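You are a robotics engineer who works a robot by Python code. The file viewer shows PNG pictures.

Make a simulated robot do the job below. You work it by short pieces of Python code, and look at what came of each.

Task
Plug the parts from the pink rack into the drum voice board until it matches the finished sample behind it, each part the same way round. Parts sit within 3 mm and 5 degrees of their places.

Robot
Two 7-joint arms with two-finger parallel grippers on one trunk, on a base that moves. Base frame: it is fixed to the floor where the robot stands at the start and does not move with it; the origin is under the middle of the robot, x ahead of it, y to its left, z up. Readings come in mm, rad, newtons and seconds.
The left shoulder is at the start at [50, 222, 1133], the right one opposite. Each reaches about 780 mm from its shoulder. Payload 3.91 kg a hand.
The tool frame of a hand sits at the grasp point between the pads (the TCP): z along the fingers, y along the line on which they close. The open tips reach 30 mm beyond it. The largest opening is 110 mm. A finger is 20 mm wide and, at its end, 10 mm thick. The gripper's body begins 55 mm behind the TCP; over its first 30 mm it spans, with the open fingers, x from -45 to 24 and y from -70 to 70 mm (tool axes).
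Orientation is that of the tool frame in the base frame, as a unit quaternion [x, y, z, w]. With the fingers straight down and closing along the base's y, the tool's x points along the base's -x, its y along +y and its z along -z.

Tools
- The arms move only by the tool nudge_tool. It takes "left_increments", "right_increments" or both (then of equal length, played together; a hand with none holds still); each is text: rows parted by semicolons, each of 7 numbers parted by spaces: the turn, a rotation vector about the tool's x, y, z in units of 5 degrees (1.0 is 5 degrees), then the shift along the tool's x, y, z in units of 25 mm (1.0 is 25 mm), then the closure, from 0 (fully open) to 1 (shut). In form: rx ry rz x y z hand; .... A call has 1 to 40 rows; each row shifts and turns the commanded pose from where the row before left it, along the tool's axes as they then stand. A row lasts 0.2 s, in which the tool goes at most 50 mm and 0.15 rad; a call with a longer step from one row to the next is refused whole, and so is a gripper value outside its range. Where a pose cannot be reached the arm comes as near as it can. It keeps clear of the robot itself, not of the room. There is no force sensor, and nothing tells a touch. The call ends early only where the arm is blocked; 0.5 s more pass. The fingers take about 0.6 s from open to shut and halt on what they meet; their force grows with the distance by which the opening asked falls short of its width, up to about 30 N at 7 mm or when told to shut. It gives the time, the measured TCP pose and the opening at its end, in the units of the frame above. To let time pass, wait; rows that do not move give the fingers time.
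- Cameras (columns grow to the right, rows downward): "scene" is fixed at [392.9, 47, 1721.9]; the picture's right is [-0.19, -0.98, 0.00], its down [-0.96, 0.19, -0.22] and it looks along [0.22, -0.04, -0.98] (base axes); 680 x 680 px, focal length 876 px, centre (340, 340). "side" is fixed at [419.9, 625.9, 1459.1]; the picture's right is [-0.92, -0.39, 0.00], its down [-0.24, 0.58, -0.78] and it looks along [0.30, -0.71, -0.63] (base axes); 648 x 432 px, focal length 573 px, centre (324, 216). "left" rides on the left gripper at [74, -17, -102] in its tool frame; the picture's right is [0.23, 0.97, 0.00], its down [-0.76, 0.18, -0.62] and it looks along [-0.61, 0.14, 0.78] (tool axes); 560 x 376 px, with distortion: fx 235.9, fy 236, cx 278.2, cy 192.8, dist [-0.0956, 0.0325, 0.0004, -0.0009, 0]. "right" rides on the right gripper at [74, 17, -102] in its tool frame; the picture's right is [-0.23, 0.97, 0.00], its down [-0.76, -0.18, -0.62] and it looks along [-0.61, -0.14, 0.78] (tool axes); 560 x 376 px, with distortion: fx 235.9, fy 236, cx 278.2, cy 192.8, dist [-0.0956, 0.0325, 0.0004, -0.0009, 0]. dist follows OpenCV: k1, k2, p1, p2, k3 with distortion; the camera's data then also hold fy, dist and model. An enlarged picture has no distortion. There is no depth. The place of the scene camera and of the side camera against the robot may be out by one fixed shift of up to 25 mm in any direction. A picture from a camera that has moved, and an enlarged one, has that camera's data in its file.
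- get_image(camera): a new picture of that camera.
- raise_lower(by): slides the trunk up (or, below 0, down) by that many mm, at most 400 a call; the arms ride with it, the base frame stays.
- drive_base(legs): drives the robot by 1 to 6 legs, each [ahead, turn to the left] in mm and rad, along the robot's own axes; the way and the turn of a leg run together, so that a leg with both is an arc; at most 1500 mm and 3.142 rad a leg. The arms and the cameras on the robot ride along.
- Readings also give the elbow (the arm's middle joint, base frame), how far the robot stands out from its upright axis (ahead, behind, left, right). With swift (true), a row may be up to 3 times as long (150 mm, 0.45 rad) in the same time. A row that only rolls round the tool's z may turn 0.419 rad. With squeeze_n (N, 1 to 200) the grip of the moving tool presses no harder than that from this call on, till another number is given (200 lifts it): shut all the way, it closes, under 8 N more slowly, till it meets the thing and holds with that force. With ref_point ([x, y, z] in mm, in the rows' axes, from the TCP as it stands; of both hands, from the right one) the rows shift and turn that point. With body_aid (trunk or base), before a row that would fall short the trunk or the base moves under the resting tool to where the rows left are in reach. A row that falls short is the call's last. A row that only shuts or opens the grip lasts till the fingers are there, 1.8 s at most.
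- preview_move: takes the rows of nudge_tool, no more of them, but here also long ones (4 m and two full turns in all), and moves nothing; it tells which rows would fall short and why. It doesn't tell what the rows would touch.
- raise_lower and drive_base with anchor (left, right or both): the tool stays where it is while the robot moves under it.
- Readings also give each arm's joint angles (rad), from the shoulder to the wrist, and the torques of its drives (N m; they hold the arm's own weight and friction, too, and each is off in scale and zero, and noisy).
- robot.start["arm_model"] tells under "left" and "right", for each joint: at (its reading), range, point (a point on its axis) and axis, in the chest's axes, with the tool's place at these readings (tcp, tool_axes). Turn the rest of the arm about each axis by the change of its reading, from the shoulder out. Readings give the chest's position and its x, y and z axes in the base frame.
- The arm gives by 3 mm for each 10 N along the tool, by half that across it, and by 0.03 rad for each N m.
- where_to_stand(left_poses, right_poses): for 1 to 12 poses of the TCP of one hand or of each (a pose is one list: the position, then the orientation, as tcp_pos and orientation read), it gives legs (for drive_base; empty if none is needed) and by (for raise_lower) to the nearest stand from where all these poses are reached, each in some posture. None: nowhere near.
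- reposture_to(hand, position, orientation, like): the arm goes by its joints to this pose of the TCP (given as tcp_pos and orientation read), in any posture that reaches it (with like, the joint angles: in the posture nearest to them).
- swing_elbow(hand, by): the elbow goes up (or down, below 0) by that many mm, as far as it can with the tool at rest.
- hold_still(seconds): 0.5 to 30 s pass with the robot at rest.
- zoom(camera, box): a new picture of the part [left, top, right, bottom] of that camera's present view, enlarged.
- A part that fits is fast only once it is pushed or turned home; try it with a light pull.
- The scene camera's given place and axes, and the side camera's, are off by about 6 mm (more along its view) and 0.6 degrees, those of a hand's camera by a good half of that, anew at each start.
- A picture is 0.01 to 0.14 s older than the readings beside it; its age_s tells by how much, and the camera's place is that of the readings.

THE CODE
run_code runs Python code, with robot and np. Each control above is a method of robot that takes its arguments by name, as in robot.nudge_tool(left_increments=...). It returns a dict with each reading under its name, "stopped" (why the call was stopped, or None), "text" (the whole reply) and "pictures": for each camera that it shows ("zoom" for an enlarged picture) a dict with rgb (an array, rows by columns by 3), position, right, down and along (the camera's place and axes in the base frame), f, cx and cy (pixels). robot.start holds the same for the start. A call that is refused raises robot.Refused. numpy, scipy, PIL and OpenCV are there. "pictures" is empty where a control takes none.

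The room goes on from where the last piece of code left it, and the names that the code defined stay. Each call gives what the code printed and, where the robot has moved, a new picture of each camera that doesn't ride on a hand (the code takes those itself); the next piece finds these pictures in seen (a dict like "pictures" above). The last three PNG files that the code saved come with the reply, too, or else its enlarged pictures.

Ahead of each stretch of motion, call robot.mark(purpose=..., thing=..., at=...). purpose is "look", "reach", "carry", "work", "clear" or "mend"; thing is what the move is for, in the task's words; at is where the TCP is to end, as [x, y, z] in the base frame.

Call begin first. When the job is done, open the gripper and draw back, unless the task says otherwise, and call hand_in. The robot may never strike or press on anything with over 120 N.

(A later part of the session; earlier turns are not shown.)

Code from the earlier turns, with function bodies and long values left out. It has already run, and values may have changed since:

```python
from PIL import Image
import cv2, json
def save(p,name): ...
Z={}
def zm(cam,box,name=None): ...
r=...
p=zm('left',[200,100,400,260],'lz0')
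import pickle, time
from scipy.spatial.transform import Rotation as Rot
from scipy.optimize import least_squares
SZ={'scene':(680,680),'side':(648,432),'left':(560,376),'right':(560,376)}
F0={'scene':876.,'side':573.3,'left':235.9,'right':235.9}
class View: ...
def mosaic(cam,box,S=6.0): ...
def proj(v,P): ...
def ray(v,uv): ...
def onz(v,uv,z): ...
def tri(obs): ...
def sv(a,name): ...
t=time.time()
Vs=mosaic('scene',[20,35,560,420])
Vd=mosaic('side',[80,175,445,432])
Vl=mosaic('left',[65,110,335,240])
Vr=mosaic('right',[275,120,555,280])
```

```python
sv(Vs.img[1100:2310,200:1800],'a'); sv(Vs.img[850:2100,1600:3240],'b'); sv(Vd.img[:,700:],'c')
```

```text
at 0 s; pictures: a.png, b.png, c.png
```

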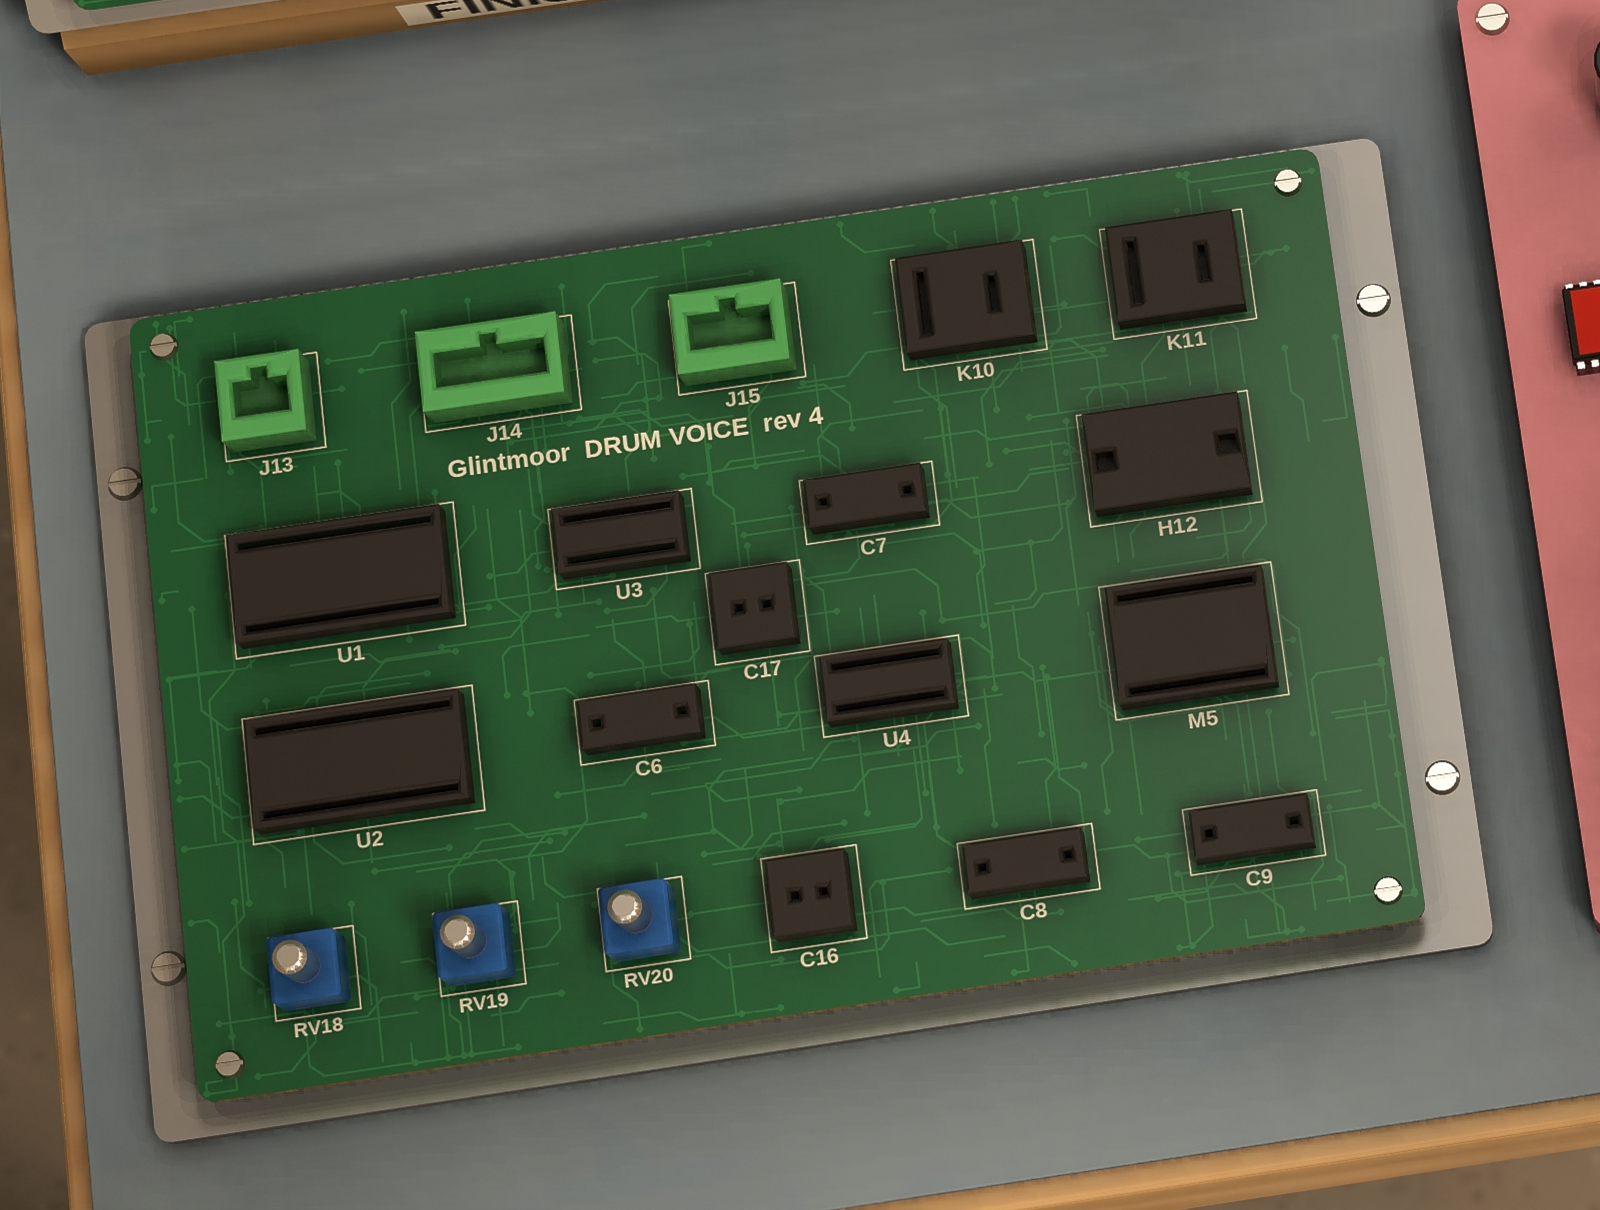

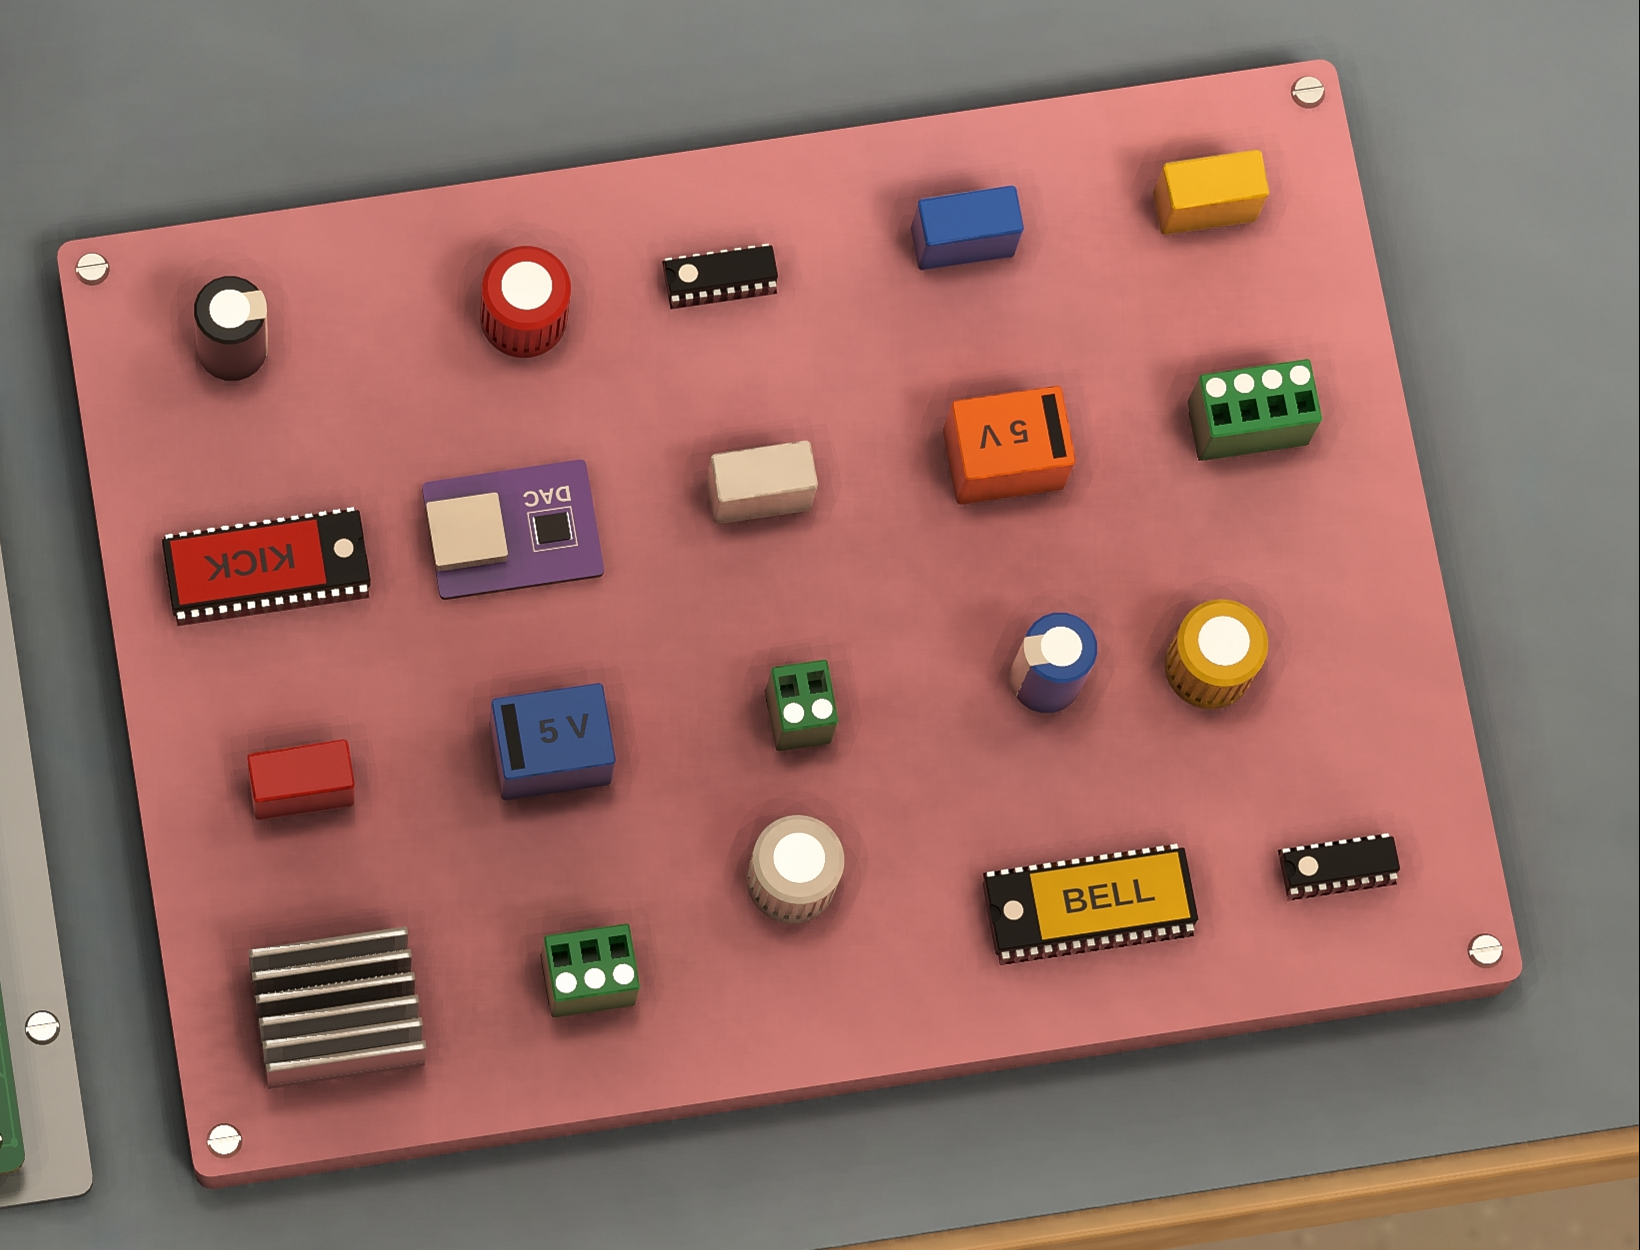

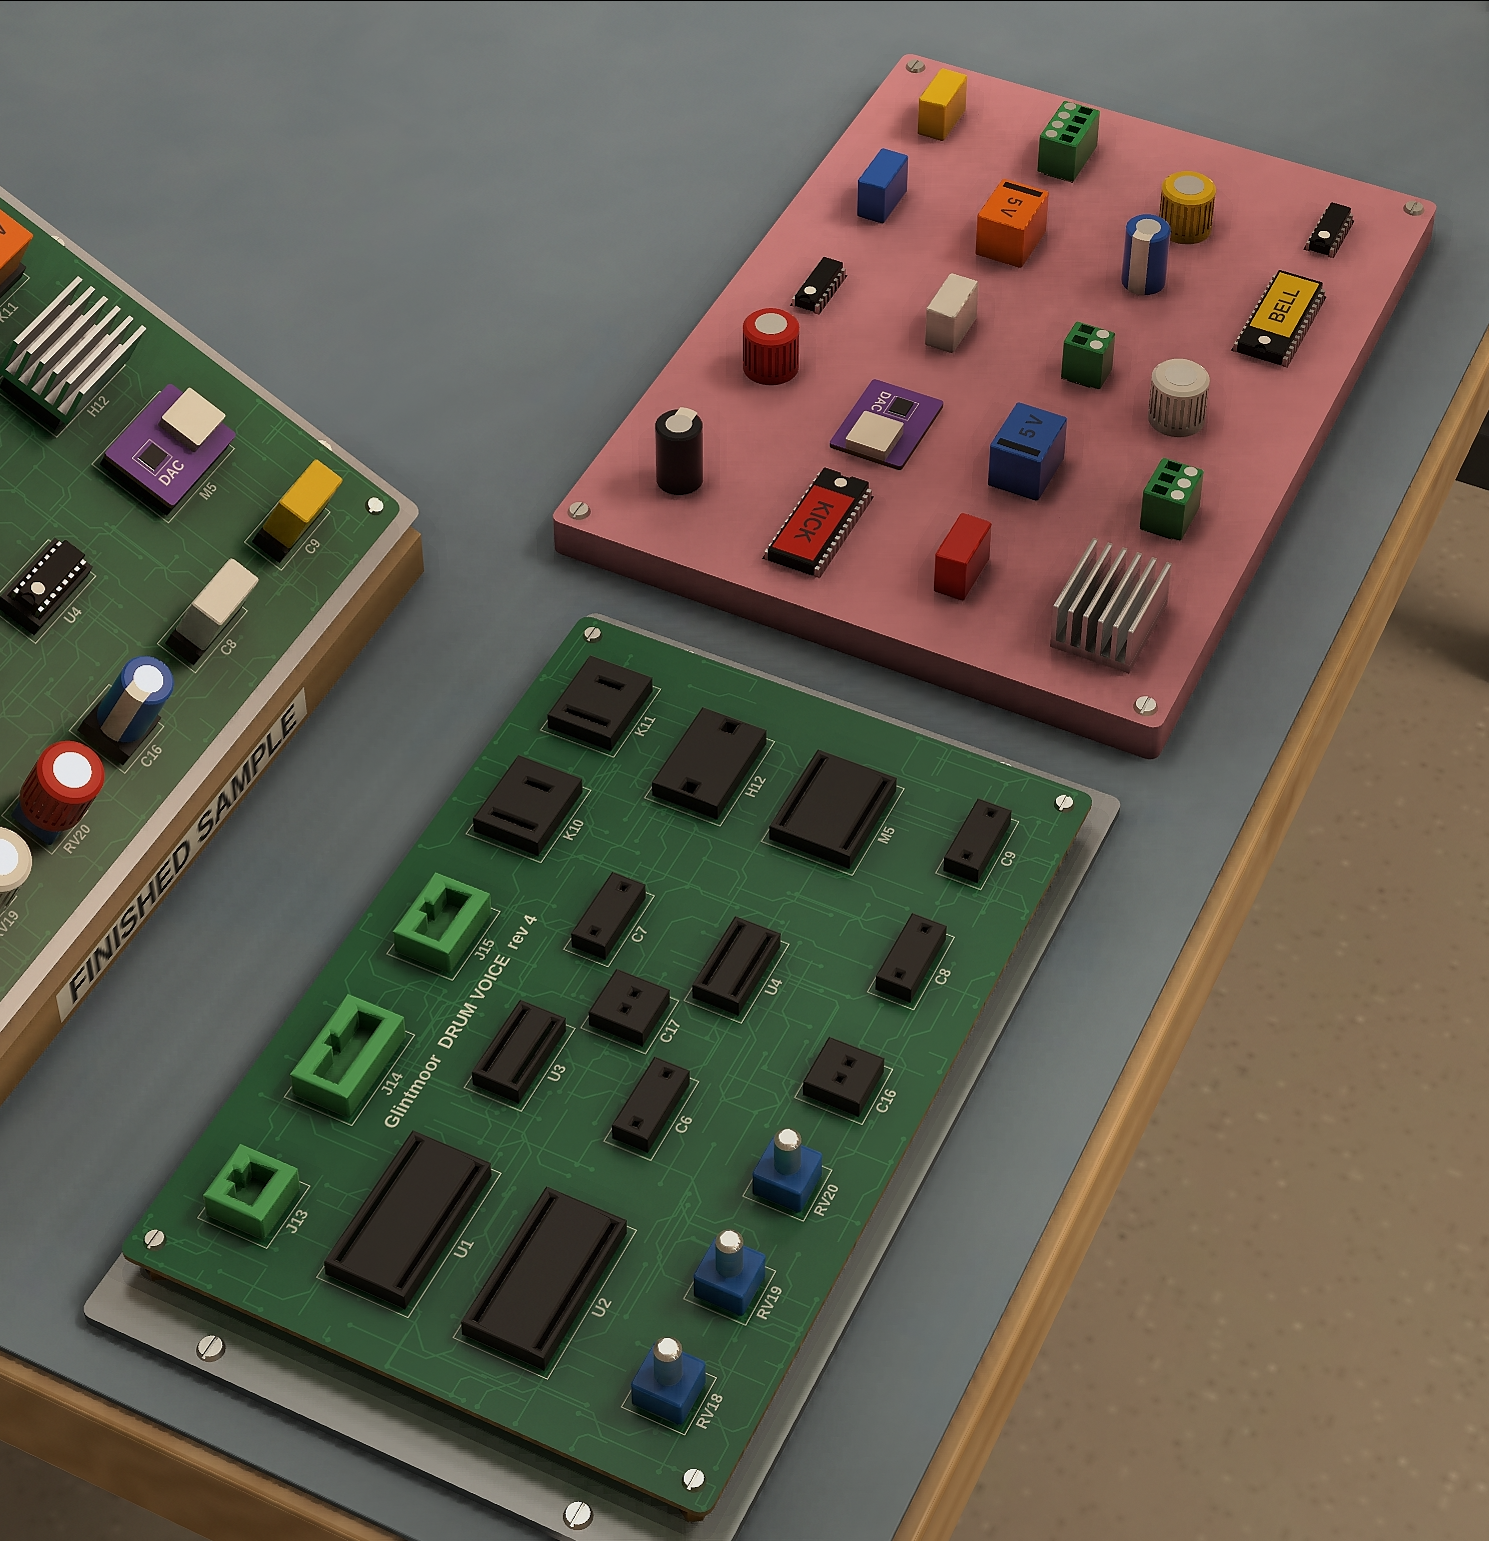

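```python
A_=lambda x,y:(x+200,y+1100); B_=lambda x,y:(x+1600,y+850); C_=lambda x,y:(x+700,y)
pts={
'bTL':[A_(162,345),C_(154,1238),(1446,737),(1486,473)],
'bTR':[A_(1287,181),C_(592,633),(941,638),None],
'bBL':[A_(228,1063),C_(693,1478),(1561,488),(1686,124)],
'bBR':[A_(1387,888),C_(1064,802),(978,353),(946,236)],
'rTL':[B_(92,266),C_(578,509),(829,660),None],
'rTR':[B_(1308,90),C_(915,66),(194,538),(156,684)],
'rBL':[B_(224,1138),C_(1146,704),(854,305),None],
'rBR':[B_(1486,948),C_(1414,207),(69,121),(93,348)],
'bell':[B_(1013,909),C_(1264,340),(373,252),(348,365)],
'dipA':[B_(1308,866),C_(1324,235),(185,209),(188,389)],
'dipB':[B_(688,273),C_(810,290),None,(461,621)],
'kick':[B_(343,548),C_(840,482),(729,530),None],
'ky':[B_(1224,640),C_(1188,185),(223,344),(231,497)],
'kr':[B_(526,285),C_(771,323),None,(551,628)],
'kw':[B_(799,857),C_(1180,374),None,(469,398)],
'cb':[B_(1061,646),C_(1148,227),(317,378),(320,498)],
'ck':[B_(229,308),C_(678,423),(747,650),None],
}
VV=[Vs,Vd,Vl,Vr]
def setcam(v,x):
    v.pos=v.pos0+x[:3]; v.R=Rot.from_rotvec(x[3:6]).as_matrix()@v.R0
def bundle(pts,planes={},sig=1.0):
    names=list(pts)
    P0=np.array([tri([(v,o) for v,o in zip(VV,pts[n]) if o is not None])[0] for n in names])
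    def res(x):
        sh=x[24:27]; r=[sh/14]
        for i,v in enumerate(VV):
            c=x[6*i:6*i+6].copy()
            r+= [c[:3]/(5 if i<2 else 2.0), c[3:]/np.radians(0.45 if i<2 else 0.3)]
            if i<2: c[:3]+=sh
            setcam(v,c)
        P=x[27:].reshape(-1,3)
        for i,v in enumerate(VV):
            idx=[k for k,n in enumerate(names) if pts[n][i] is not None]
            r.append((proj(v,P[idx])-np.array([pts[names[k]][i] for k in idx])).ravel()/sig)
        for g,l in planes.items():
            z=P[[names.index(n) for n in l],2]; r.append((z-z.mean())/0.1)
        return np.concatenate(r)
    s=least_squares(res,np.r_[np.zeros(27),P0.ravel()],x_scale='jac')
    res(s.x)
    return dict(zip(names,s.x[27:].reshape(-1,3))),s
PP,s=bundle(pts,{'b':['bTL','bTR','bBL','bBR'],'r':['rTL','rTR','rBL','rBR'],'k':['ky','kr','kw']})
np.set_printoptions(precision=2,suppress=True,linewidth=160)
for n in PP: print(n,PP[n],[None if o is None else np.round(proj(v,PP[n])-o,1) for v,o in zip(VV,pts[n])])
for i in range(4): print(s.x[6*i:6*i+3],np.degrees(s.x[6*i+3:6*i+6]))
print(s.x[24:27])
for a,b in [('bTL','bTR'),('bBL','bBR'),('bTL','bBL'),('bTR','bBR'),('rTL','rTR'),('rBL','rBR'),('rTL','rBL'),('rTR','rBR')]:
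    d=PP[b]-PP[a]; print(a,b,np.linalg.norm(d),np.degrees(np.arctan2(d[1],d[0])))
```

```text
bTL [706.59 268.86 807.69] [array([0.1, 0.3]), array([-0.4,  0.1]), array([-0.3,  0.7]), array([-0.3, -0.6])]
bTR [697.43  63.59 807.69] [array([-0. , -0.2]), array([-0. ,  0.4]), array([-0.3, -0.5]), None]
bBL [573.93 274.88 807.67] [array([-0.3,  0.2]), array([0.3, 0.2]), array([-0.7,  0.3]), array([-0. ,  0.3])]
bBR [564.81  69.56 807.66] [array([0. , 0.5]), array([-0.2, -0.4]), array([ 0. , -0.3]), array([0.3, 0.8])]
rTL [721.89  20.99 805.95] [array([0.2, 0.2]), array([0.1, 0.1]), array([0.2, 0.9]), None]
rTR [ 711.58 -206.23  805.95] [array([0.1, 0.3]), array([-0.,  0.]), array([-0. , -0.1]), array([0.2, 0.9])]
rBL [556.96  28.51 805.96] [array([-0.4,  0.5]), array([-0.7,  0. ]), array([-1.2, -0.3]), None]
rBR [ 546.78 -199.04  805.98] [array([0.2, 0.3]), array([-0.6, -0.1]), array([ 0.7, -0.5]), array([-0.4,  0.6])]
bell [ 569.56 -117.09  809.94] [array([-0.5, -0.2]), array([-0.1, -0.4]), array([-0.2, -0.4]), array([-0.2, -0.3])]
dipA [ 567.02 -170.41  810.01] [array([-0.5, -0.6]), array([-0. , -0.5]), array([-0.4, -0.7]), array([ 0. , -0.8])]
dipB [697.67 -85.51 810.26] [array([-0.2, -0.2]), array([ 0.1, -0.2]), None, array([-0.1, -0.4])]
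kick [658.66 -13.28 810.14] [array([-0.6, -0.5]), array([ 0.4, -0. ]), array([-0.6, -0.8]), None]
ky [ 607.79 -162.84  821.38] [array([-0.3, -0.2]), array([0.5, 0.3]), array([-0.4,  0.4]), array([-0.1, -0.1])]
kr [697.25 -54.87 821.41] [array([ 0.5, -0.1]), array([-0.5,  0.6]), None, array([ 0.2, -0.5])]
kw [583.76 -80.38 821.37] [array([ 0.5, -0.4]), array([0.6, 0.3]), None, array([1.1, 0.3])]
cb [ 611.08 -133.25  826.06] [array([-0.3,  0.3]), array([-0. ,  0.5]), array([-0.5,  1. ]), array([-0.6, -0.2])]
ck [701.6   -1.36 826.64] [array([ 1.5, -0.3]), array([ 0.7, -0.8]), array([4. , 0.6]), None]
[-0.8  -2.91  1.02] [ 0.15  0.14 -0.18]
[-0.52  2.91 -1.31] [-0.01  0.21  0.35]
[-1.2  -0.94  1.  ] [ 0.11  0.07 -0.04]
[ 1.41  0.94 -0.95] [-0.5   0.25 -0.21]
[-10.36  -0.05  -2.32]
bTL bTR 205.46453431475274 -92.55323019558601
bBL bBR 205.52136551793063 -92.54397809452773
bTL bBL 132.78936789268946 177.40074616151426
bTR bBR 132.756149540723 177.42526085828362
rTL rTR 227.45366397391297 -92.59893553541941
rBL rBR 227.7809084435098 -92.56250858130464
rTL rBL 165.09812144874206 177.38633031780145
rTR rBR 164.95354719821103 177.4999680187768
at 0 s; pictures: none, as the robot has not moved
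```

```python
def setW(O,yaw):
    global WO,WR
    WO=np.array(O,float); WR=Rot.from_euler('z',yaw).as_matrix()
def w2b(P): return np.asarray(P,float)@WR.T+WO
def b2w(P): return (np.asarray(P,float)-WO)@WR
c=np.mean([PP[n] for n in ['bTL','bTR','bBL','bBR']],0)
setW([c[0],c[1],c[2]-1.6],np.radians(-92.56))
def ortho(v,X,Y,z,w,h,res=0.1):
    nx,ny=int(round(w/res)),int(round(h/res))
    xs=X+(np.arange(nx)-(nx-1)/2)*res; ys=Y-(np.arange(ny)-(ny-1)/2)*res
    G=np.stack(np.broadcast_arrays(xs[None,:],ys[:,None],z),-1)
    uv=proj(v,w2b(G)).astype(np.float32)
    return cv2.remap(v.img,uv[...,0],uv[...,1],cv2.INTER_CUBIC)
def gray(a): return cv2.cvtColor(a,cv2.COLOR_RGB2GRAY).astype(np.float32)
def hp(a,s1=1.5,s2=10): 
    g=np.log(gray(a)+20); return cv2.GaussianBlur(g,(0,0),s1)-cv2.GaussianBlur(g,(0,0),s2)
def subpk(c):
    j,i=np.unravel_index(np.argmax(c),c.shape)
    if i in(0,c.shape[1]-1) or j in (0,c.shape[0]-1): return i,j,-1
    dx=0.5*(c[j,i-1]-c[j,i+1])/(c[j,i-1]-2*c[j,i]+c[j,i+1]); dy=0.5*(c[j-1,i]-c[j+1,i])/(c[j-1,i]-2*c[j,i]+c[j+1,i])
    return i+dx,j+dy,c[j,i]
def match(vr,v,Pw,w,h,srch=1.5,res=0.1,s1=1.5):
    m=30*res
    T=hp(ortho(vr,Pw[0],Pw[1],Pw[2],w+2*m,h+2*m,res),s1)[30:-30,30:-30]
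    I=hp(ortho(v,Pw[0],Pw[1],Pw[2],w+2*srch+2*m,h+2*srch+2*m,res),s1)[30:-30,30:-30]
    c=cv2.matchTemplate(I,T,cv2.TM_CCOEFF_NORMED)
    i,j,q=subpk(c)
    d=np.array([(i-(c.shape[1]-1)/2)*res,-(j-(c.shape[0]-1)/2)*res,0])
    return proj(v,w2b(np.array(Pw)+d)),q,d
o=[ortho(v,0,0,0,230,150,0.15) for v in VV]
sv(o[0],'a'); sv(o[1],'b'); sv(o[2],'c')
for n in PP: print(n,b2w(PP[n]))
```

```text
bTL [-102.7    66.37    1.61]
bTR [102.76  66.4    1.61]
bBL [-102.79  -66.42    1.59]
bBR [102.73 -66.36   1.58]
rTL [144.24  92.73  -0.12]
rTR [371.69  92.58  -0.13]
rBL [144.08 -72.36  -0.12]
rBR [371.86 -72.37  -0.1 ]
bell [288.98 -53.28   3.86]
dipA [342.36 -53.44   3.93]
dipB [251.7   73.3    4.18]
kick [181.29  31.1    4.06]
ky [332.98 -13.05  15.3 ]
kr [221.12  71.51  15.33]
kw [251.68 -40.73  15.29]
cb [303.26 -11.07  19.98]
ck [167.47  73.46  20.56]
at 0 s; pictures: a.png, b.png, c.png
```

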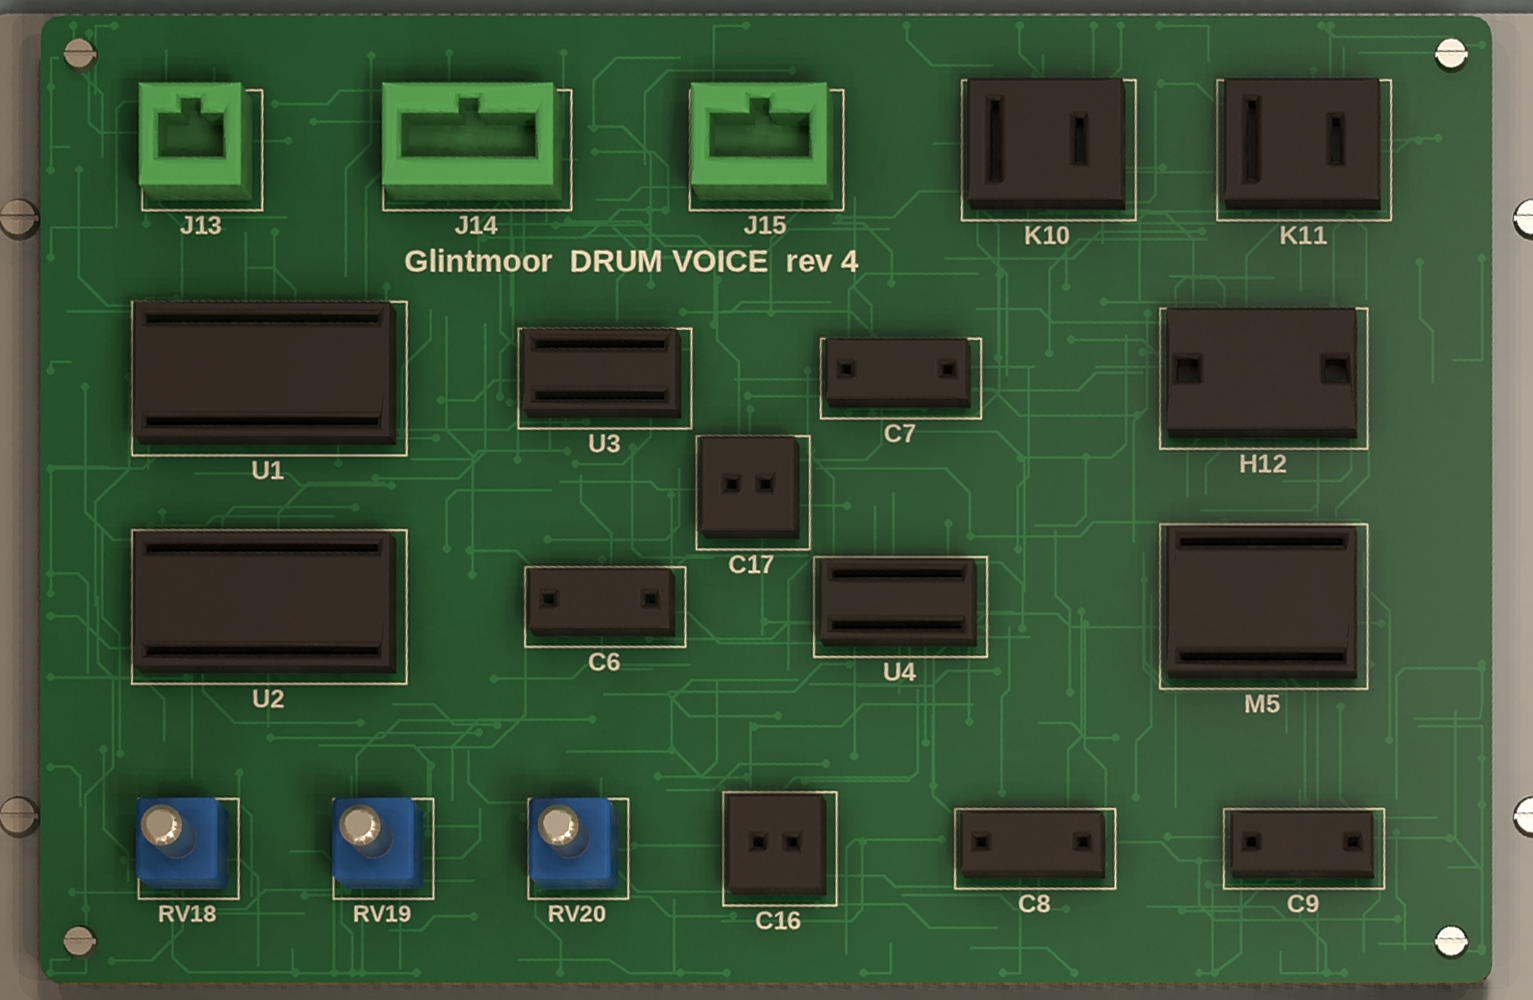

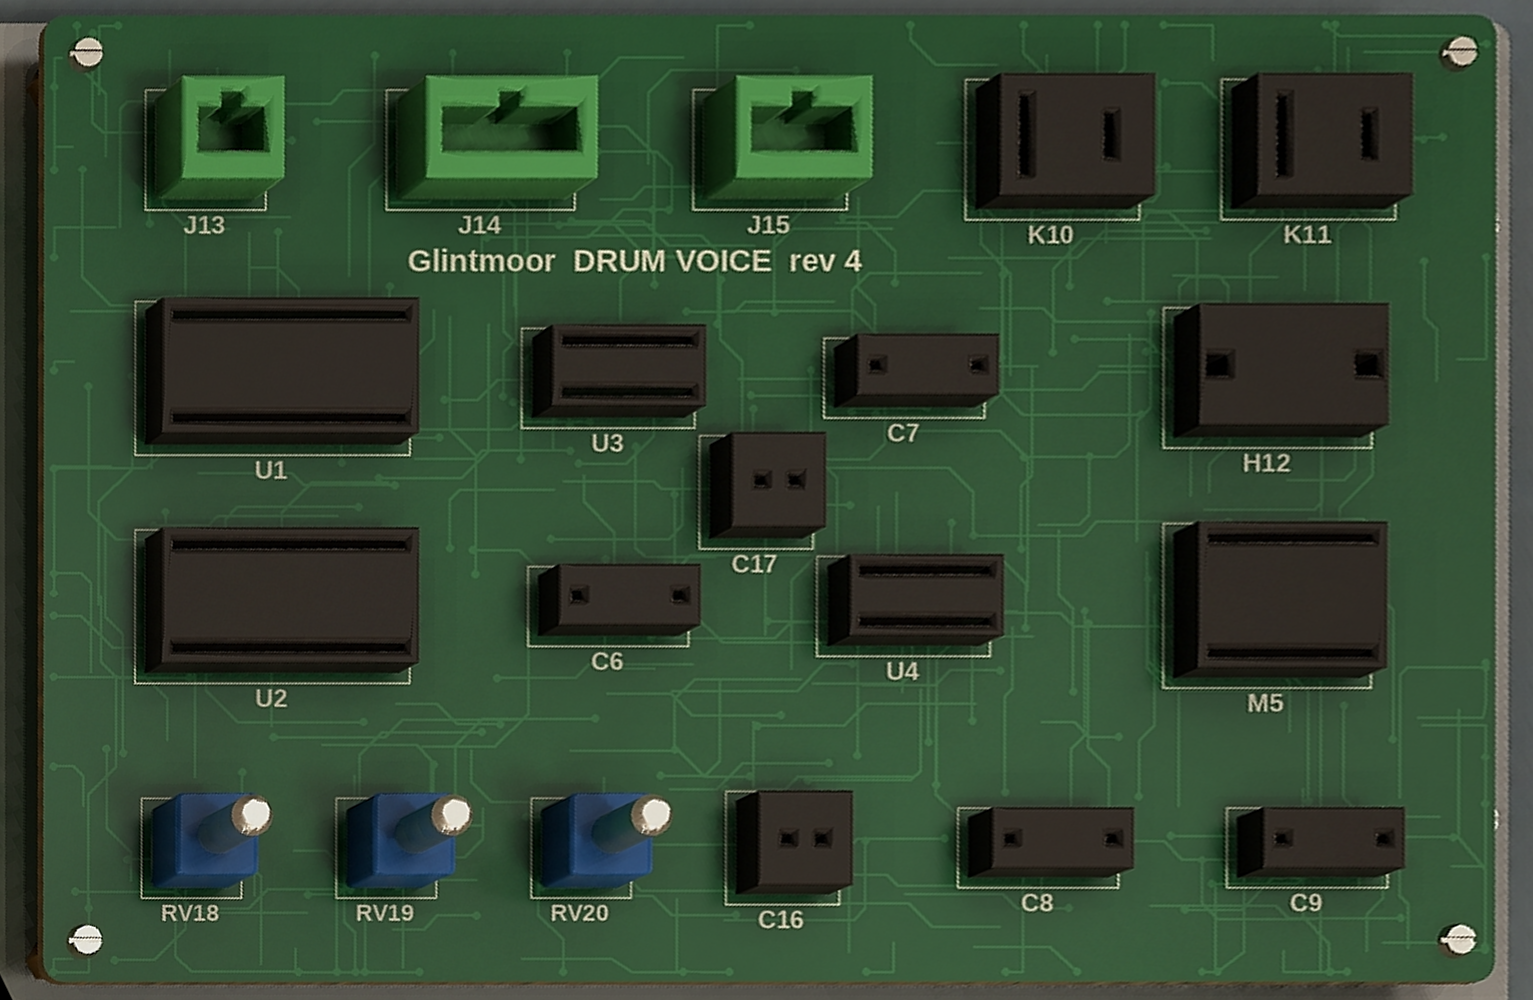

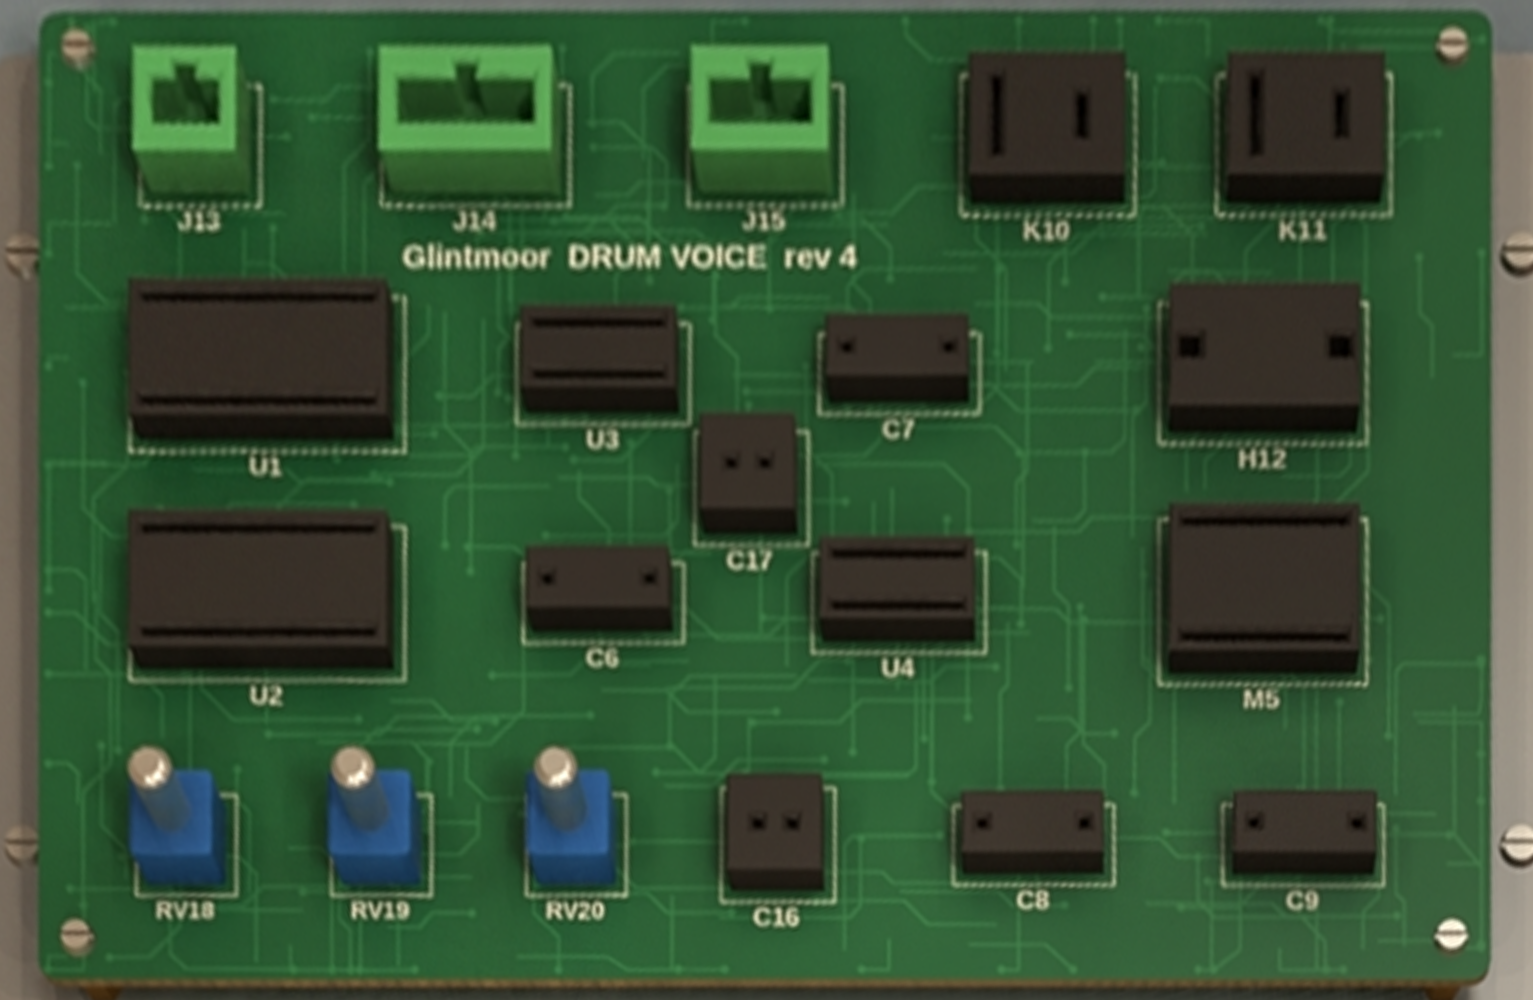

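```python
px2w=lambda x,y:((x-766)*0.15,(499.5-y)*0.15)
lab=dict(J13=(200,225),J14=(476,225),J15=(765,225),K10=(1046,235),K11=(1303,235),U1=(267,470),U3=(604,443),C7=(899,433),H12=(1262,463),C17=(751,564),U2=(267,698),C6=(604,661),U4=(899,671),M5=(1262,703),RV18=(187,913),RV19=(381,913),RV20=(576,913),C16=(778,920),C8=(1034,903),C9=(1303,903),t1=(440,261),t2=(520,261),t3=(615,261),t4=(720,261),t5=(820,261))
feat={}
for k,(x,y) in lab.items(): feat['L'+k]=(np.array([*px2w(x,y),0.45]),9,4.2)
for k in ['bell','dipA','dipB','kick']: feat[k]=(b2w(PP[k]),5,5)
for k in ['ky','kr','kw']: feat[k]=(b2w(PP[k]),11.5,11.5)
feat['bellT']=(b2w(PP['bell'])+[17.5,0,0],19,8); feat['kickT']=(b2w(PP['kick'])+[-17,0,0],19,8)
for it in range(2):
    pts2={}
    for k,(Pw,w,h) in feat.items():
        ob=[proj(Vs,w2b(Pw))]; qs=[]
        for i,v in enumerate(VV[1:]):
            uv0=proj(v,w2b(Pw))
            if not(0<uv0[0]<v.img.shape[1] and 0<uv0[1]<v.img.shape[0]): ob.append(None); continue
            uv,q,d=match(Vs,v,Pw,w,h,s1=2.5); qs.append(round(float(q),2))
            ob.append(uv if q>0.8 else None)
        if sum(o is not None for o in ob)>=2: pts2[k]=ob
        if it==1: print(k,qs,end='; ')
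    for k in ['rTL','rTR','rBL','rBR','bTL','bTR','bBL','bBR']: pts2[k]=pts[k]
    PP2,s=bundle(pts2,{'L':[k for k in pts2 if k[0]=='L'],'b':['bTL','bTR','bBL','bBR'],'r':['rTL','rTR','rBL','rBR'],'k':[k for k in ['ky','kr','kw'] if k in pts2]},sig=0.3)
    c=np.mean([PP2[n] for n in ['bTL','bTR','bBL','bBR']],0); zb=np.mean([PP2[k][2] for k in PP2 if k[0]=='L'])
    d=PP2['bTR']-PP2['bTL']+PP2['bBR']-PP2['bBL']
    setW([c[0],c[1],zb],np.arctan2(d[1],d[0]))
    for k in feat:
        if k in PP2: feat[k]=(b2w(PP2[k]),)+feat[k][1:]
print()
for n in PP2: print(n,b2w(PP2[n]),[None if o is None else np.round(proj(v,PP2[n])-o,1) for v,o in zip(VV,pts2[n])])
for i in range(4): print(s.x[6*i:6*i+3],np.degrees(s.x[6*i+3:6*i+6]))
print(s.x[24:27],WO,np.degrees(np.arctan2(d[1],d[0])))
```

```text
LJ13 [0.98, 0.85, 0.93]; LJ14 [0.98, 0.89, 0.94]; LJ15 [0.98, 0.85, 0.92]; LK10 [0.98, 0.87, 0.92]; LK11 [0.97, 0.89, 0.31]; LU1 [0.98, 0.9, 0.96]; LU3 [0.98, 0.89, 0.95]; LC7 [0.98, 0.89, 0.92]; LH12 [0.97, 0.9, 0.93]; LC17 [0.98, 0.9, 0.94]; LU2 [0.98, 0.9, 0.95]; LC6 [0.98, 0.9, 0.95]; LU4 [0.98, 0.93, 0.97]; LM5 [0.97, 0.92, 0.94]; LRV18 [0.98, 0.93, 0.97]; LRV19 [0.99, 0.93, 0.97]; LRV20 [0.98, 0.92, 0.97]; LC16 [0.97, 0.92, 0.96]; LC8 [0.97, 0.93, 0.96]; LC9 [0.97, 0.92, 0.96]; Lt1 [0.99, 0.9, 0.95]; Lt2 [0.98, 0.89, 0.95]; Lt3 [0.99, 0.92, 0.95]; Lt4 [0.99, 0.91, 0.94]; Lt5 [0.98, 0.92, 0.95]; bell [0.98, 0.94, 0.98]; dipA [0.98, 0.94, 0.97]; dipB [0.99, -1.0, 0.94]; kick [0.98, 0.91, 0.35]; ky [0.58, 0.9, 0.88]; kr [0.93, -1.0, 0.9]; kw [-1.0, -1.0, 0.46]; bellT [0.99, 0.98, 0.98]; kickT [0.99, 0.98, 0.15]; 
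LJ13 [-85.06  41.28  -0.01] [array([ 0.1, -0. ]), array([-0.1, -0.1]), array([-0. , -0.1]), array([ 0.1, -0.2])]
LJ14 [-43.58  41.27   0.01] [array([ 0. , -0.1]), array([-0.1, -0.1]), array([-0. , -0.1]), array([ 0.1, -0.2])]
LJ15 [-0.15 41.27  0.02] [array([-0. , -0.1]), array([-0., -0.]), array([-0. , -0.1]), array([ 0. , -0.2])]
LK10 [42.09 39.78  0.04] [array([-0.1, -0.1]), array([ 0., -0.]), array([ 0. , -0.2]), array([-0. , -0.2])]
LK11 [80.73 39.77  0.02] [array([-0.1, -0.1]), array([ 0.1, -0. ]), array([ 0. , -0.3]), None]
LU1 [-75.02   4.43  -0.02] [array([ 0., -0.]), array([-0.1, -0.1]), array([-0. , -0.1]), array([ 0.1, -0.1])]
LU3 [-24.37   8.49  -0.  ] [array([-0. , -0.1]), array([ 0., -0.]), array([-0. , -0.1]), array([ 0. , -0.1])]
LC7 [19.98  9.99  0.  ] [array([-0.1, -0.1]), array([ 0.1, -0. ]), array([-0. , -0.1]), array([ 0. , -0.1])]
LH12 [74.54  5.49  0.03] [array([-0.1, -0.2]), array([ 0.1, -0. ]), array([ 0. , -0.2]), array([-0. , -0.1])]
LC17 [-2.28 -9.7   0.  ] [array([-0.1, -0.1]), array([ 0.1, -0. ]), array([-0. , -0.1]), array([ 0. , -0.1])]
LU2 [-75.03 -29.87  -0.03] [array([0., 0.]), array([-0. , -0.1]), array([-0.,  0.]), array([ 0.1, -0.1])]
LC6 [-24.39 -24.3   -0.01] [array([-0.1, -0.1]), array([ 0.1, -0. ]), array([-0. , -0.1]), array([0., 0.])]
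LU4 [ 19.96 -25.8   -0.  ] [array([-0.1, -0.1]), array([ 0.1, -0. ]), array([ 0. , -0.1]), array([-0.,  0.])]
LM5 [ 74.52 -30.62   0.01] [array([-0.1, -0.1]), array([ 0.1, -0. ]), array([-0. , -0.2]), array([-0.,  0.])]
LRV18 [-87.06 -62.17  -0.04] [array([ 0. , -0.1]), array([ 0. , -0.1]), array([ 0.1, -0. ]), array([ 0.1, -0. ])]
LRV19 [-57.91 -62.18  -0.03] [array([-0. , -0.1]), array([ 0.1, -0.1]), array([ 0.1, -0. ]), array([ 0., -0.])]
LRV20 [-28.62 -62.2   -0.02] [array([-0.1, -0. ]), array([ 0.1, -0.1]), array([0.1, 0.1]), array([-0.1, -0. ])]
LC16 [  1.74 -63.25  -0.01] [array([-0.1, -0.1]), array([ 0.1, -0. ]), array([-0., -0.]), array([-0.1, -0. ])]
LC8 [ 40.23 -60.7   -0.01] [array([-0.1, -0.1]), array([ 0.1, -0. ]), array([ 0., -0.]), array([-0.1,  0. ])]
LC9 [ 80.68 -60.72  -0.01] [array([-0.1, -0.1]), array([0.2, 0. ]), array([0.1, 0.2]), array([-0.1, -0. ])]
Lt1 [-48.99  35.85   0.01] [array([ 0., -0.]), array([-0.1, -0.1]), array([-0. , -0.1]), array([ 0.1, -0.2])]
Lt2 [-36.97  35.86   0.01] [array([ 0. , -0.1]), array([-0.1, -0.1]), array([ 0. , -0.2]), array([ 0.1, -0.2])]
Lt3 [-22.7   35.86   0.02] [array([-0. , -0.1]), array([-0.1, -0.1]), array([-0. , -0.2]), array([ 0. , -0.2])]
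Lt4 [-6.92 35.86  0.02] [array([-0. , -0.1]), array([-0.1, -0.1]), array([ 0. , -0.1]), array([ 0. , -0.2])]
Lt5 [ 8.11 35.85  0.02] [array([-0. , -0.1]), array([-0. , -0.1]), array([-0. , -0.1]), array([ 0. , -0.2])]
bell [289.69 -53.39   3.11] [array([-0.1, -0.2]), array([0.3, 0. ]), array([-0.1,  0. ]), array([-0. , -0.2])]
dipA [343.28 -53.55   3.05] [array([-0. , -0.2]), array([0.2, 0.1]), array([-0.1,  0.1]), array([ 0. , -0.3])]
dipB [252.46  73.66   3.16] [array([ 0.1, -0.2]), array([0.2, 0.1]), None, array([ 0.2, -0.1])]
kick [181.74  31.29   3.16] [array([-0.1, -0.1]), array([ 0.1, -0. ]), array([ 0. , -0.2]), None]
ky [333.84 -13.18  14.88] [array([ 0.1, -0.1]), None, array([-0.1,  0.1]), array([ 0.2, -0.3])]
kr [221.69  71.67  14.86] [array([-0. , -0.1]), array([ 0.1, -0. ]), None, array([ 0.1, -0.1])]
bellT [307.25 -53.42   3.18] [array([-0.1, -0.2]), array([0.2, 0. ]), array([-0. ,  0.1]), array([ 0. , -0.3])]
kickT [164.69  31.26   3.26] [array([-0.1, -0.1]), array([ 0.1, -0. ]), array([ 0.1, -0.1]), None]
rTL [144.67  93.09  -1.05] [array([0.4, 0.2]), array([0.1, 0.3]), array([0.4, 1. ]), None]
rTR [372.8   92.93  -1.17] [array([-0.2,  0.4]), array([-0. , -0.2]), array([-0.1,  0. ]), array([-0.2,  0.9])]
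rBL [144.46 -72.6   -0.94] [array([0. , 0.6]), array([-0.9,  0.3]), array([-0.8,  0.1]), None]
rBR [372.82 -72.63  -0.98] [array([-0.1,  0.4]), array([-0.6, -0.3]), array([ 0.2, -0.2]), array([-0.4,  0.2])]
bTL [-102.97   66.62    0.84] [array([0.3, 0.4]), array([-0.1,  0.4]), array([-0. ,  0.8]), array([-0.1,  0.5])]
bTR [103.04  66.59   0.92] [array([ 0.1, -0.1]), array([0.1, 0.3]), array([ 0. , -0.1]), None]
bBL [-103.06  -66.62    0.82] [array([0.1, 0.6]), array([0.1, 0.5]), array([-0.2,  0.6]), array([-0.1,  1. ])]
bBR [102.99 -66.59   0.76] [array([0.4, 0.8]), array([-0.4, -0.1]), array([0.5, 0.1]), array([0.1, 1.1])]
[-1.17 -2.84  0.67] [ 0.11  0.09 -0.23]
[-0.17  2.97 -0.75] [0.08 0.21 0.34]
[-1.61 -1.    0.45] [ 0.17 -0.01 -0.04]
[ 1.83  0.98 -0.44] [-0.53  0.32 -0.22]
[-10.5    1.04  -0.62] [636.79 169.78 805.85] -92.58097150877029
at 0 s; pictures: none, as the robot has not moved
```

```python
from scipy.ndimage import map_coordinates
from scipy.optimize import minimize
box_px=dict(J13=(141,89,262,210),J14=(382,89,572,210),J15=(689,89,843,210),K10=(961,80,1136,220),K11=(1217,80,1391,220),U1=(131,301,407,455),U3=(518,328,691,428),C7=(820,338,981,418),H12=(1160,308,1368,448),C17=(696,436,810,549),U2=(131,530,407,683),C6=(525,567,685,646),U4=(814,557,987,657),M5=(1160,524,1368,688),RV18=(138,798,239,898),RV19=(333,798,433,898),RV20=(528,798,628,898),C16=(723,792,837,905),C8=(955,809,1115,888),C9=(1224,809,1384,888))
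def samp(v,Pw,ch=None):
    uv=proj(v,w2b(Pw)); 
    if not hasattr(v,'g'): v.g=gray(v.img)
    return map_coordinates(v.g,[uv[...,1],uv[...,0]],order=1)
def line_pk(v,axis,c0,lo,hi,z=0,rng=0.7):
    ts=np.arange(-rng,rng+1e-6,0.02); ss=np.linspace(lo,hi,60)
    G=np.zeros((len(ts),len(ss),3)); G[...,axis]=c0+ts[:,None]; G[...,1-axis]=ss[None,:]; G[...,2]=z
    pr=samp(v,G).mean(1); w=np.clip(pr-(pr.max()+np.median(pr))/2,0,None)
    return c0+(ts*w).sum()/w.sum(), pr.max()-np.median(pr)
SK={}
for k,(a,b,c_,d_) in box_px.items():
    x0,y1=np.array(px2w(a,b))*1.0025; x1,y0=np.array(px2w(c_,d_))*1.0025
    L=line_pk(Vd,0,x0,y0+1,y1-3); R_=line_pk(Vs,0,x1,y0+1,y1-1); Bm=line_pk(Vs,1,y0,x0+2,x1-2)
    T=line_pk(Vs,1,y1,x1-1.0,x1-0.4,rng=0.5)
    SK[k]=[(L[0]+R_[0])/2,(T[0]+Bm[0])/2,R_[0]-L[0],T[0]-Bm[0]]
    print(k,np.array(SK[k]),np.array([L[1],R_[1],Bm[1],T[1]]).round())
def zscan(views,X,Y,w,h,zs,res=0.1):
    sc=[]
    for z in zs:
        ps=[hp(ortho(v,X,Y,z,w+4,h+4,res),2,15)[20:-20,20:-20] for v in views]
        ps=[(p-p.mean())/(p.std()+1e-9) for p in ps]
        sc.append(np.mean([np.mean(ps[0]*p) for p in ps[1:]]))
    sc=np.array(sc); i=np.argmax(sc); return zs[i],sc[i]
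for k in SK:
    X,Y,w,h=SK[k]
    print(k,zscan([Vs,Vd,Vl],X,Y,w-3,h-3,np.arange(3,12,0.1)))
```

```text
J13 [-84.73  52.42  18.1   18.04] [ 38. 122. 111. 104.]
J14 [-43.41  52.43  28.33  18.06] [ 32. 121. 110. 108.]
J15 [ 0.08 52.4  23.12 18.04] [ 36. 119. 109. 107.]
K10 [42.49 52.39 26.15 21.07] [ 40. 104. 105.  99.]
K11 [80.9  52.39 26.09 21.1 ] [ 42. 106.  97. 112.]
U1 [-74.65  18.1   41.33  23.1 ] [ 37. 116. 113. 109.]
U3 [-24.23  18.08  26.04  15.  ] [ 47. 116. 121. 125.]
C7 [20.25 18.07 24.15 11.98] [ 57. 111. 110.  98.]
H12 [74.78 18.04 31.23 21.07] [ 44. 100.  96.  94.]
C17 [-1.98  0.91 17.12 17.03] [ 40. 104. 119. 115.]
U2 [-74.67 -16.22  41.33  23.11] [ 40. 118. 109. 122.]
C6 [-24.2  -16.24  24.16  11.99] [ 45. 119. 114.  94.]
U4 [ 20.16 -16.25  26.08  15.02] [ 52. 115. 109. 116.]
M5 [ 74.76 -16.21  31.25  24.73] [46. 94. 86. 95.]
RV18 [-86.81 -52.57  15.08  15.02] [ 58. 110. 104. 104.]
RV19 [-57.54 -52.58  15.1   15.03] [ 40. 115. 108. 107.]
RV20 [-28.25 -52.59  15.07  15.03] [ 45. 115. 110. 104.]
C16 [  2.02 -52.6   17.13  17.04] [ 48. 117. 117. 110.]
C8 [ 40.39 -52.6   24.18  12.  ] [ 60. 124. 110. 106.]
C9 [ 80.79 -52.62  24.19  11.99] [ 53. 106.  98.  91.]
J13 (np.float64(7.100000000000003), np.float32(0.8737997))
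J14 (np.float64(7.200000000000004), np.float32(0.8513999))
J15 (np.float64(7.100000000000003), np.float32(0.8588743))
K10 (np.float64(4.600000000000001), np.float32(0.8629534))
K11 (np.float64(4.600000000000001), np.float32(0.8173593))
U1 (np.float64(4.600000000000001), np.float32(0.94668055))
U3 (np.float64(4.600000000000001), np.float32(0.93712115))
C7 (np.float64(4.600000000000001), np.float32(0.8664774))
H12 (np.float64(4.600000000000001), np.float32(0.72574353))
C17 (np.float64(4.600000000000001), np.float32(0.8675139))
U2 (np.float64(4.400000000000001), np.float32(0.95201045))
C6 (np.float64(4.600000000000001), np.float32(0.86239415))
U4 (np.float64(4.600000000000001), np.float32(0.9472387))
M5 (np.float64(4.700000000000001), np.float32(0.93142235))
RV18 (np.float64(7.100000000000003), np.float32(0.09425798))
RV19 (np.float64(7.400000000000004), np.float32(0.057851322))
RV20 (np.float64(3.0), np.float32(0.09563993))
C16 (np.float64(4.600000000000001), np.float32(0.88373905))
C8 (np.float64(4.600000000000001), np.float32(0.8875221))
C9 (np.float64(4.600000000000001), np.float32(0.88650763))
at 0 s; pictures: none, as the robot has not moved
```

```python
def crop(v,X,Y,z,w,h,res=0.1,grid=None,rect=None,circ=None,gain=1.0,txt=None):
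    a=ortho(v,X,Y,z,w,h,res).astype(np.float32)
    if gain!=1: a=255*(a/255)**(1/gain)
    a=np.ascontiguousarray(np.clip(a,0,255).astype(np.uint8)); H,W=a.shape[:2]; cx,cy=(W-1)/2,(H-1)/2
    f=lambda x,y:(int(round((cx+x/res)*16)),int(round((cy-y/res)*16)))
    col=(0,255,255)
    for (p,q) in [((-1,0),(1,0)),((0,-1),(0,1))]: cv2.line(a,f(*p),f(*q),col,1,cv2.LINE_AA,4)
    if rect is not None:
        for sx in(-1,1):
            for sy in (-1,1):
                x,y=sx*rect[0]/2,sy*rect[1]/2
                cv2.line(a,f(x,y),f(x-sx*2,y),col,1,cv2.LINE_AA,4); cv2.line(a,f(x,y),f(x,y-sy*2),col,1,cv2.LINE_AA,4)
    if circ is not None:
        for t in range(0,360,45): cv2.ellipse(a,f(0,0),(int(circ/2/res*16),)*2,0,t,t+15,col,1,cv2.LINE_AA,4)
    if txt: cv2.putText(a,txt,(3,14),cv2.FONT_HERSHEY_SIMPLEX,0.5,(255,255,0),1,cv2.LINE_AA)
    return a
def tile(ims,nc):
    h=max(i.shape[0] for i in ims); w=max(i.shape[1] for i in ims); nr=-(-len(ims)//nc)
    o=np.zeros((nr*(h+2),nc*(w+2),3),np.uint8)
    for k,i in enumerate(ims): o[(k//nc)*(h+2):(k//nc)*(h+2)+i.shape[0],(k%nc)*(w+2):(k%nc)*(w+2)+i.shape[1]]=i
    return o
def symc(v,X,Y,z,w,h,res=0.05,s1=3):
    I=hp(ortho(v,X,Y,z,w+8,h+8,res),s1,30); m=int(4/res); n=int(2/res)
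    T=I[m:-m,m:-m][::-1,::-1].copy(); c=cv2.matchTemplate(I[n:-n,n:-n],T,cv2.TM_CCOEFF_NORMED)
    i,j,q=subpk(c); return np.array([(i-(c.shape[1]-1)/2)*res/2,-(j-(c.shape[0]-1)/2)*res/2,q])
ims=[]
for k in SK:
    X,Y,w,h=SK[k]; z=7.1 if k[0]=='J' else (4.6 if k[0]!='R' else 17)
    if k[0] not in 'JRK': print(k,symc(Vs,X,Y,z,w-4,h-4),symc(Vd,X,Y,z,w-4,h-4))
    ims.append(crop(Vs,X,Y,z,42,26,0.1,rect=(w-3,h-3),gain=1.7,txt=k))
sv(tile(ims,4),'a')
```

```text
U1 [ 0.07 -0.08  0.93] [ 0.8  -0.09  0.86]
U3 [ 0.15 -0.08  0.93] [ 0.52 -0.05  0.82]
C7 [ 0.09 -0.    0.88] [0.12 0.02 0.48]
H12 [ 0.01 -0.15  0.49] [0.52 0.07 0.51]
C17 [ 0.1  -0.03  0.91] [ 0.14 -0.01  0.5 ]
U2 [ 0.11 -0.08  0.94] [ 0.77 -0.08  0.87]
C6 [ 0.09 -0.1   0.84] [ 0.13 -0.05  0.57]
U4 [ 0.14 -0.07  0.93] [ 0.84 -0.02  0.84]
M5 [ 0.05 -0.09  0.92] [ 0.86 -0.05  0.84]
C16 [ 0.1  -0.06  0.93] [ 0.11 -0.03  0.51]
C8 [ 0.1  -0.07  0.89] [ 0.09 -0.03  0.54]
C9 [ 0.05 -0.03  0.85] [ 0.13 -0.08  0.47]
at 0 s; pictures: a.png
```

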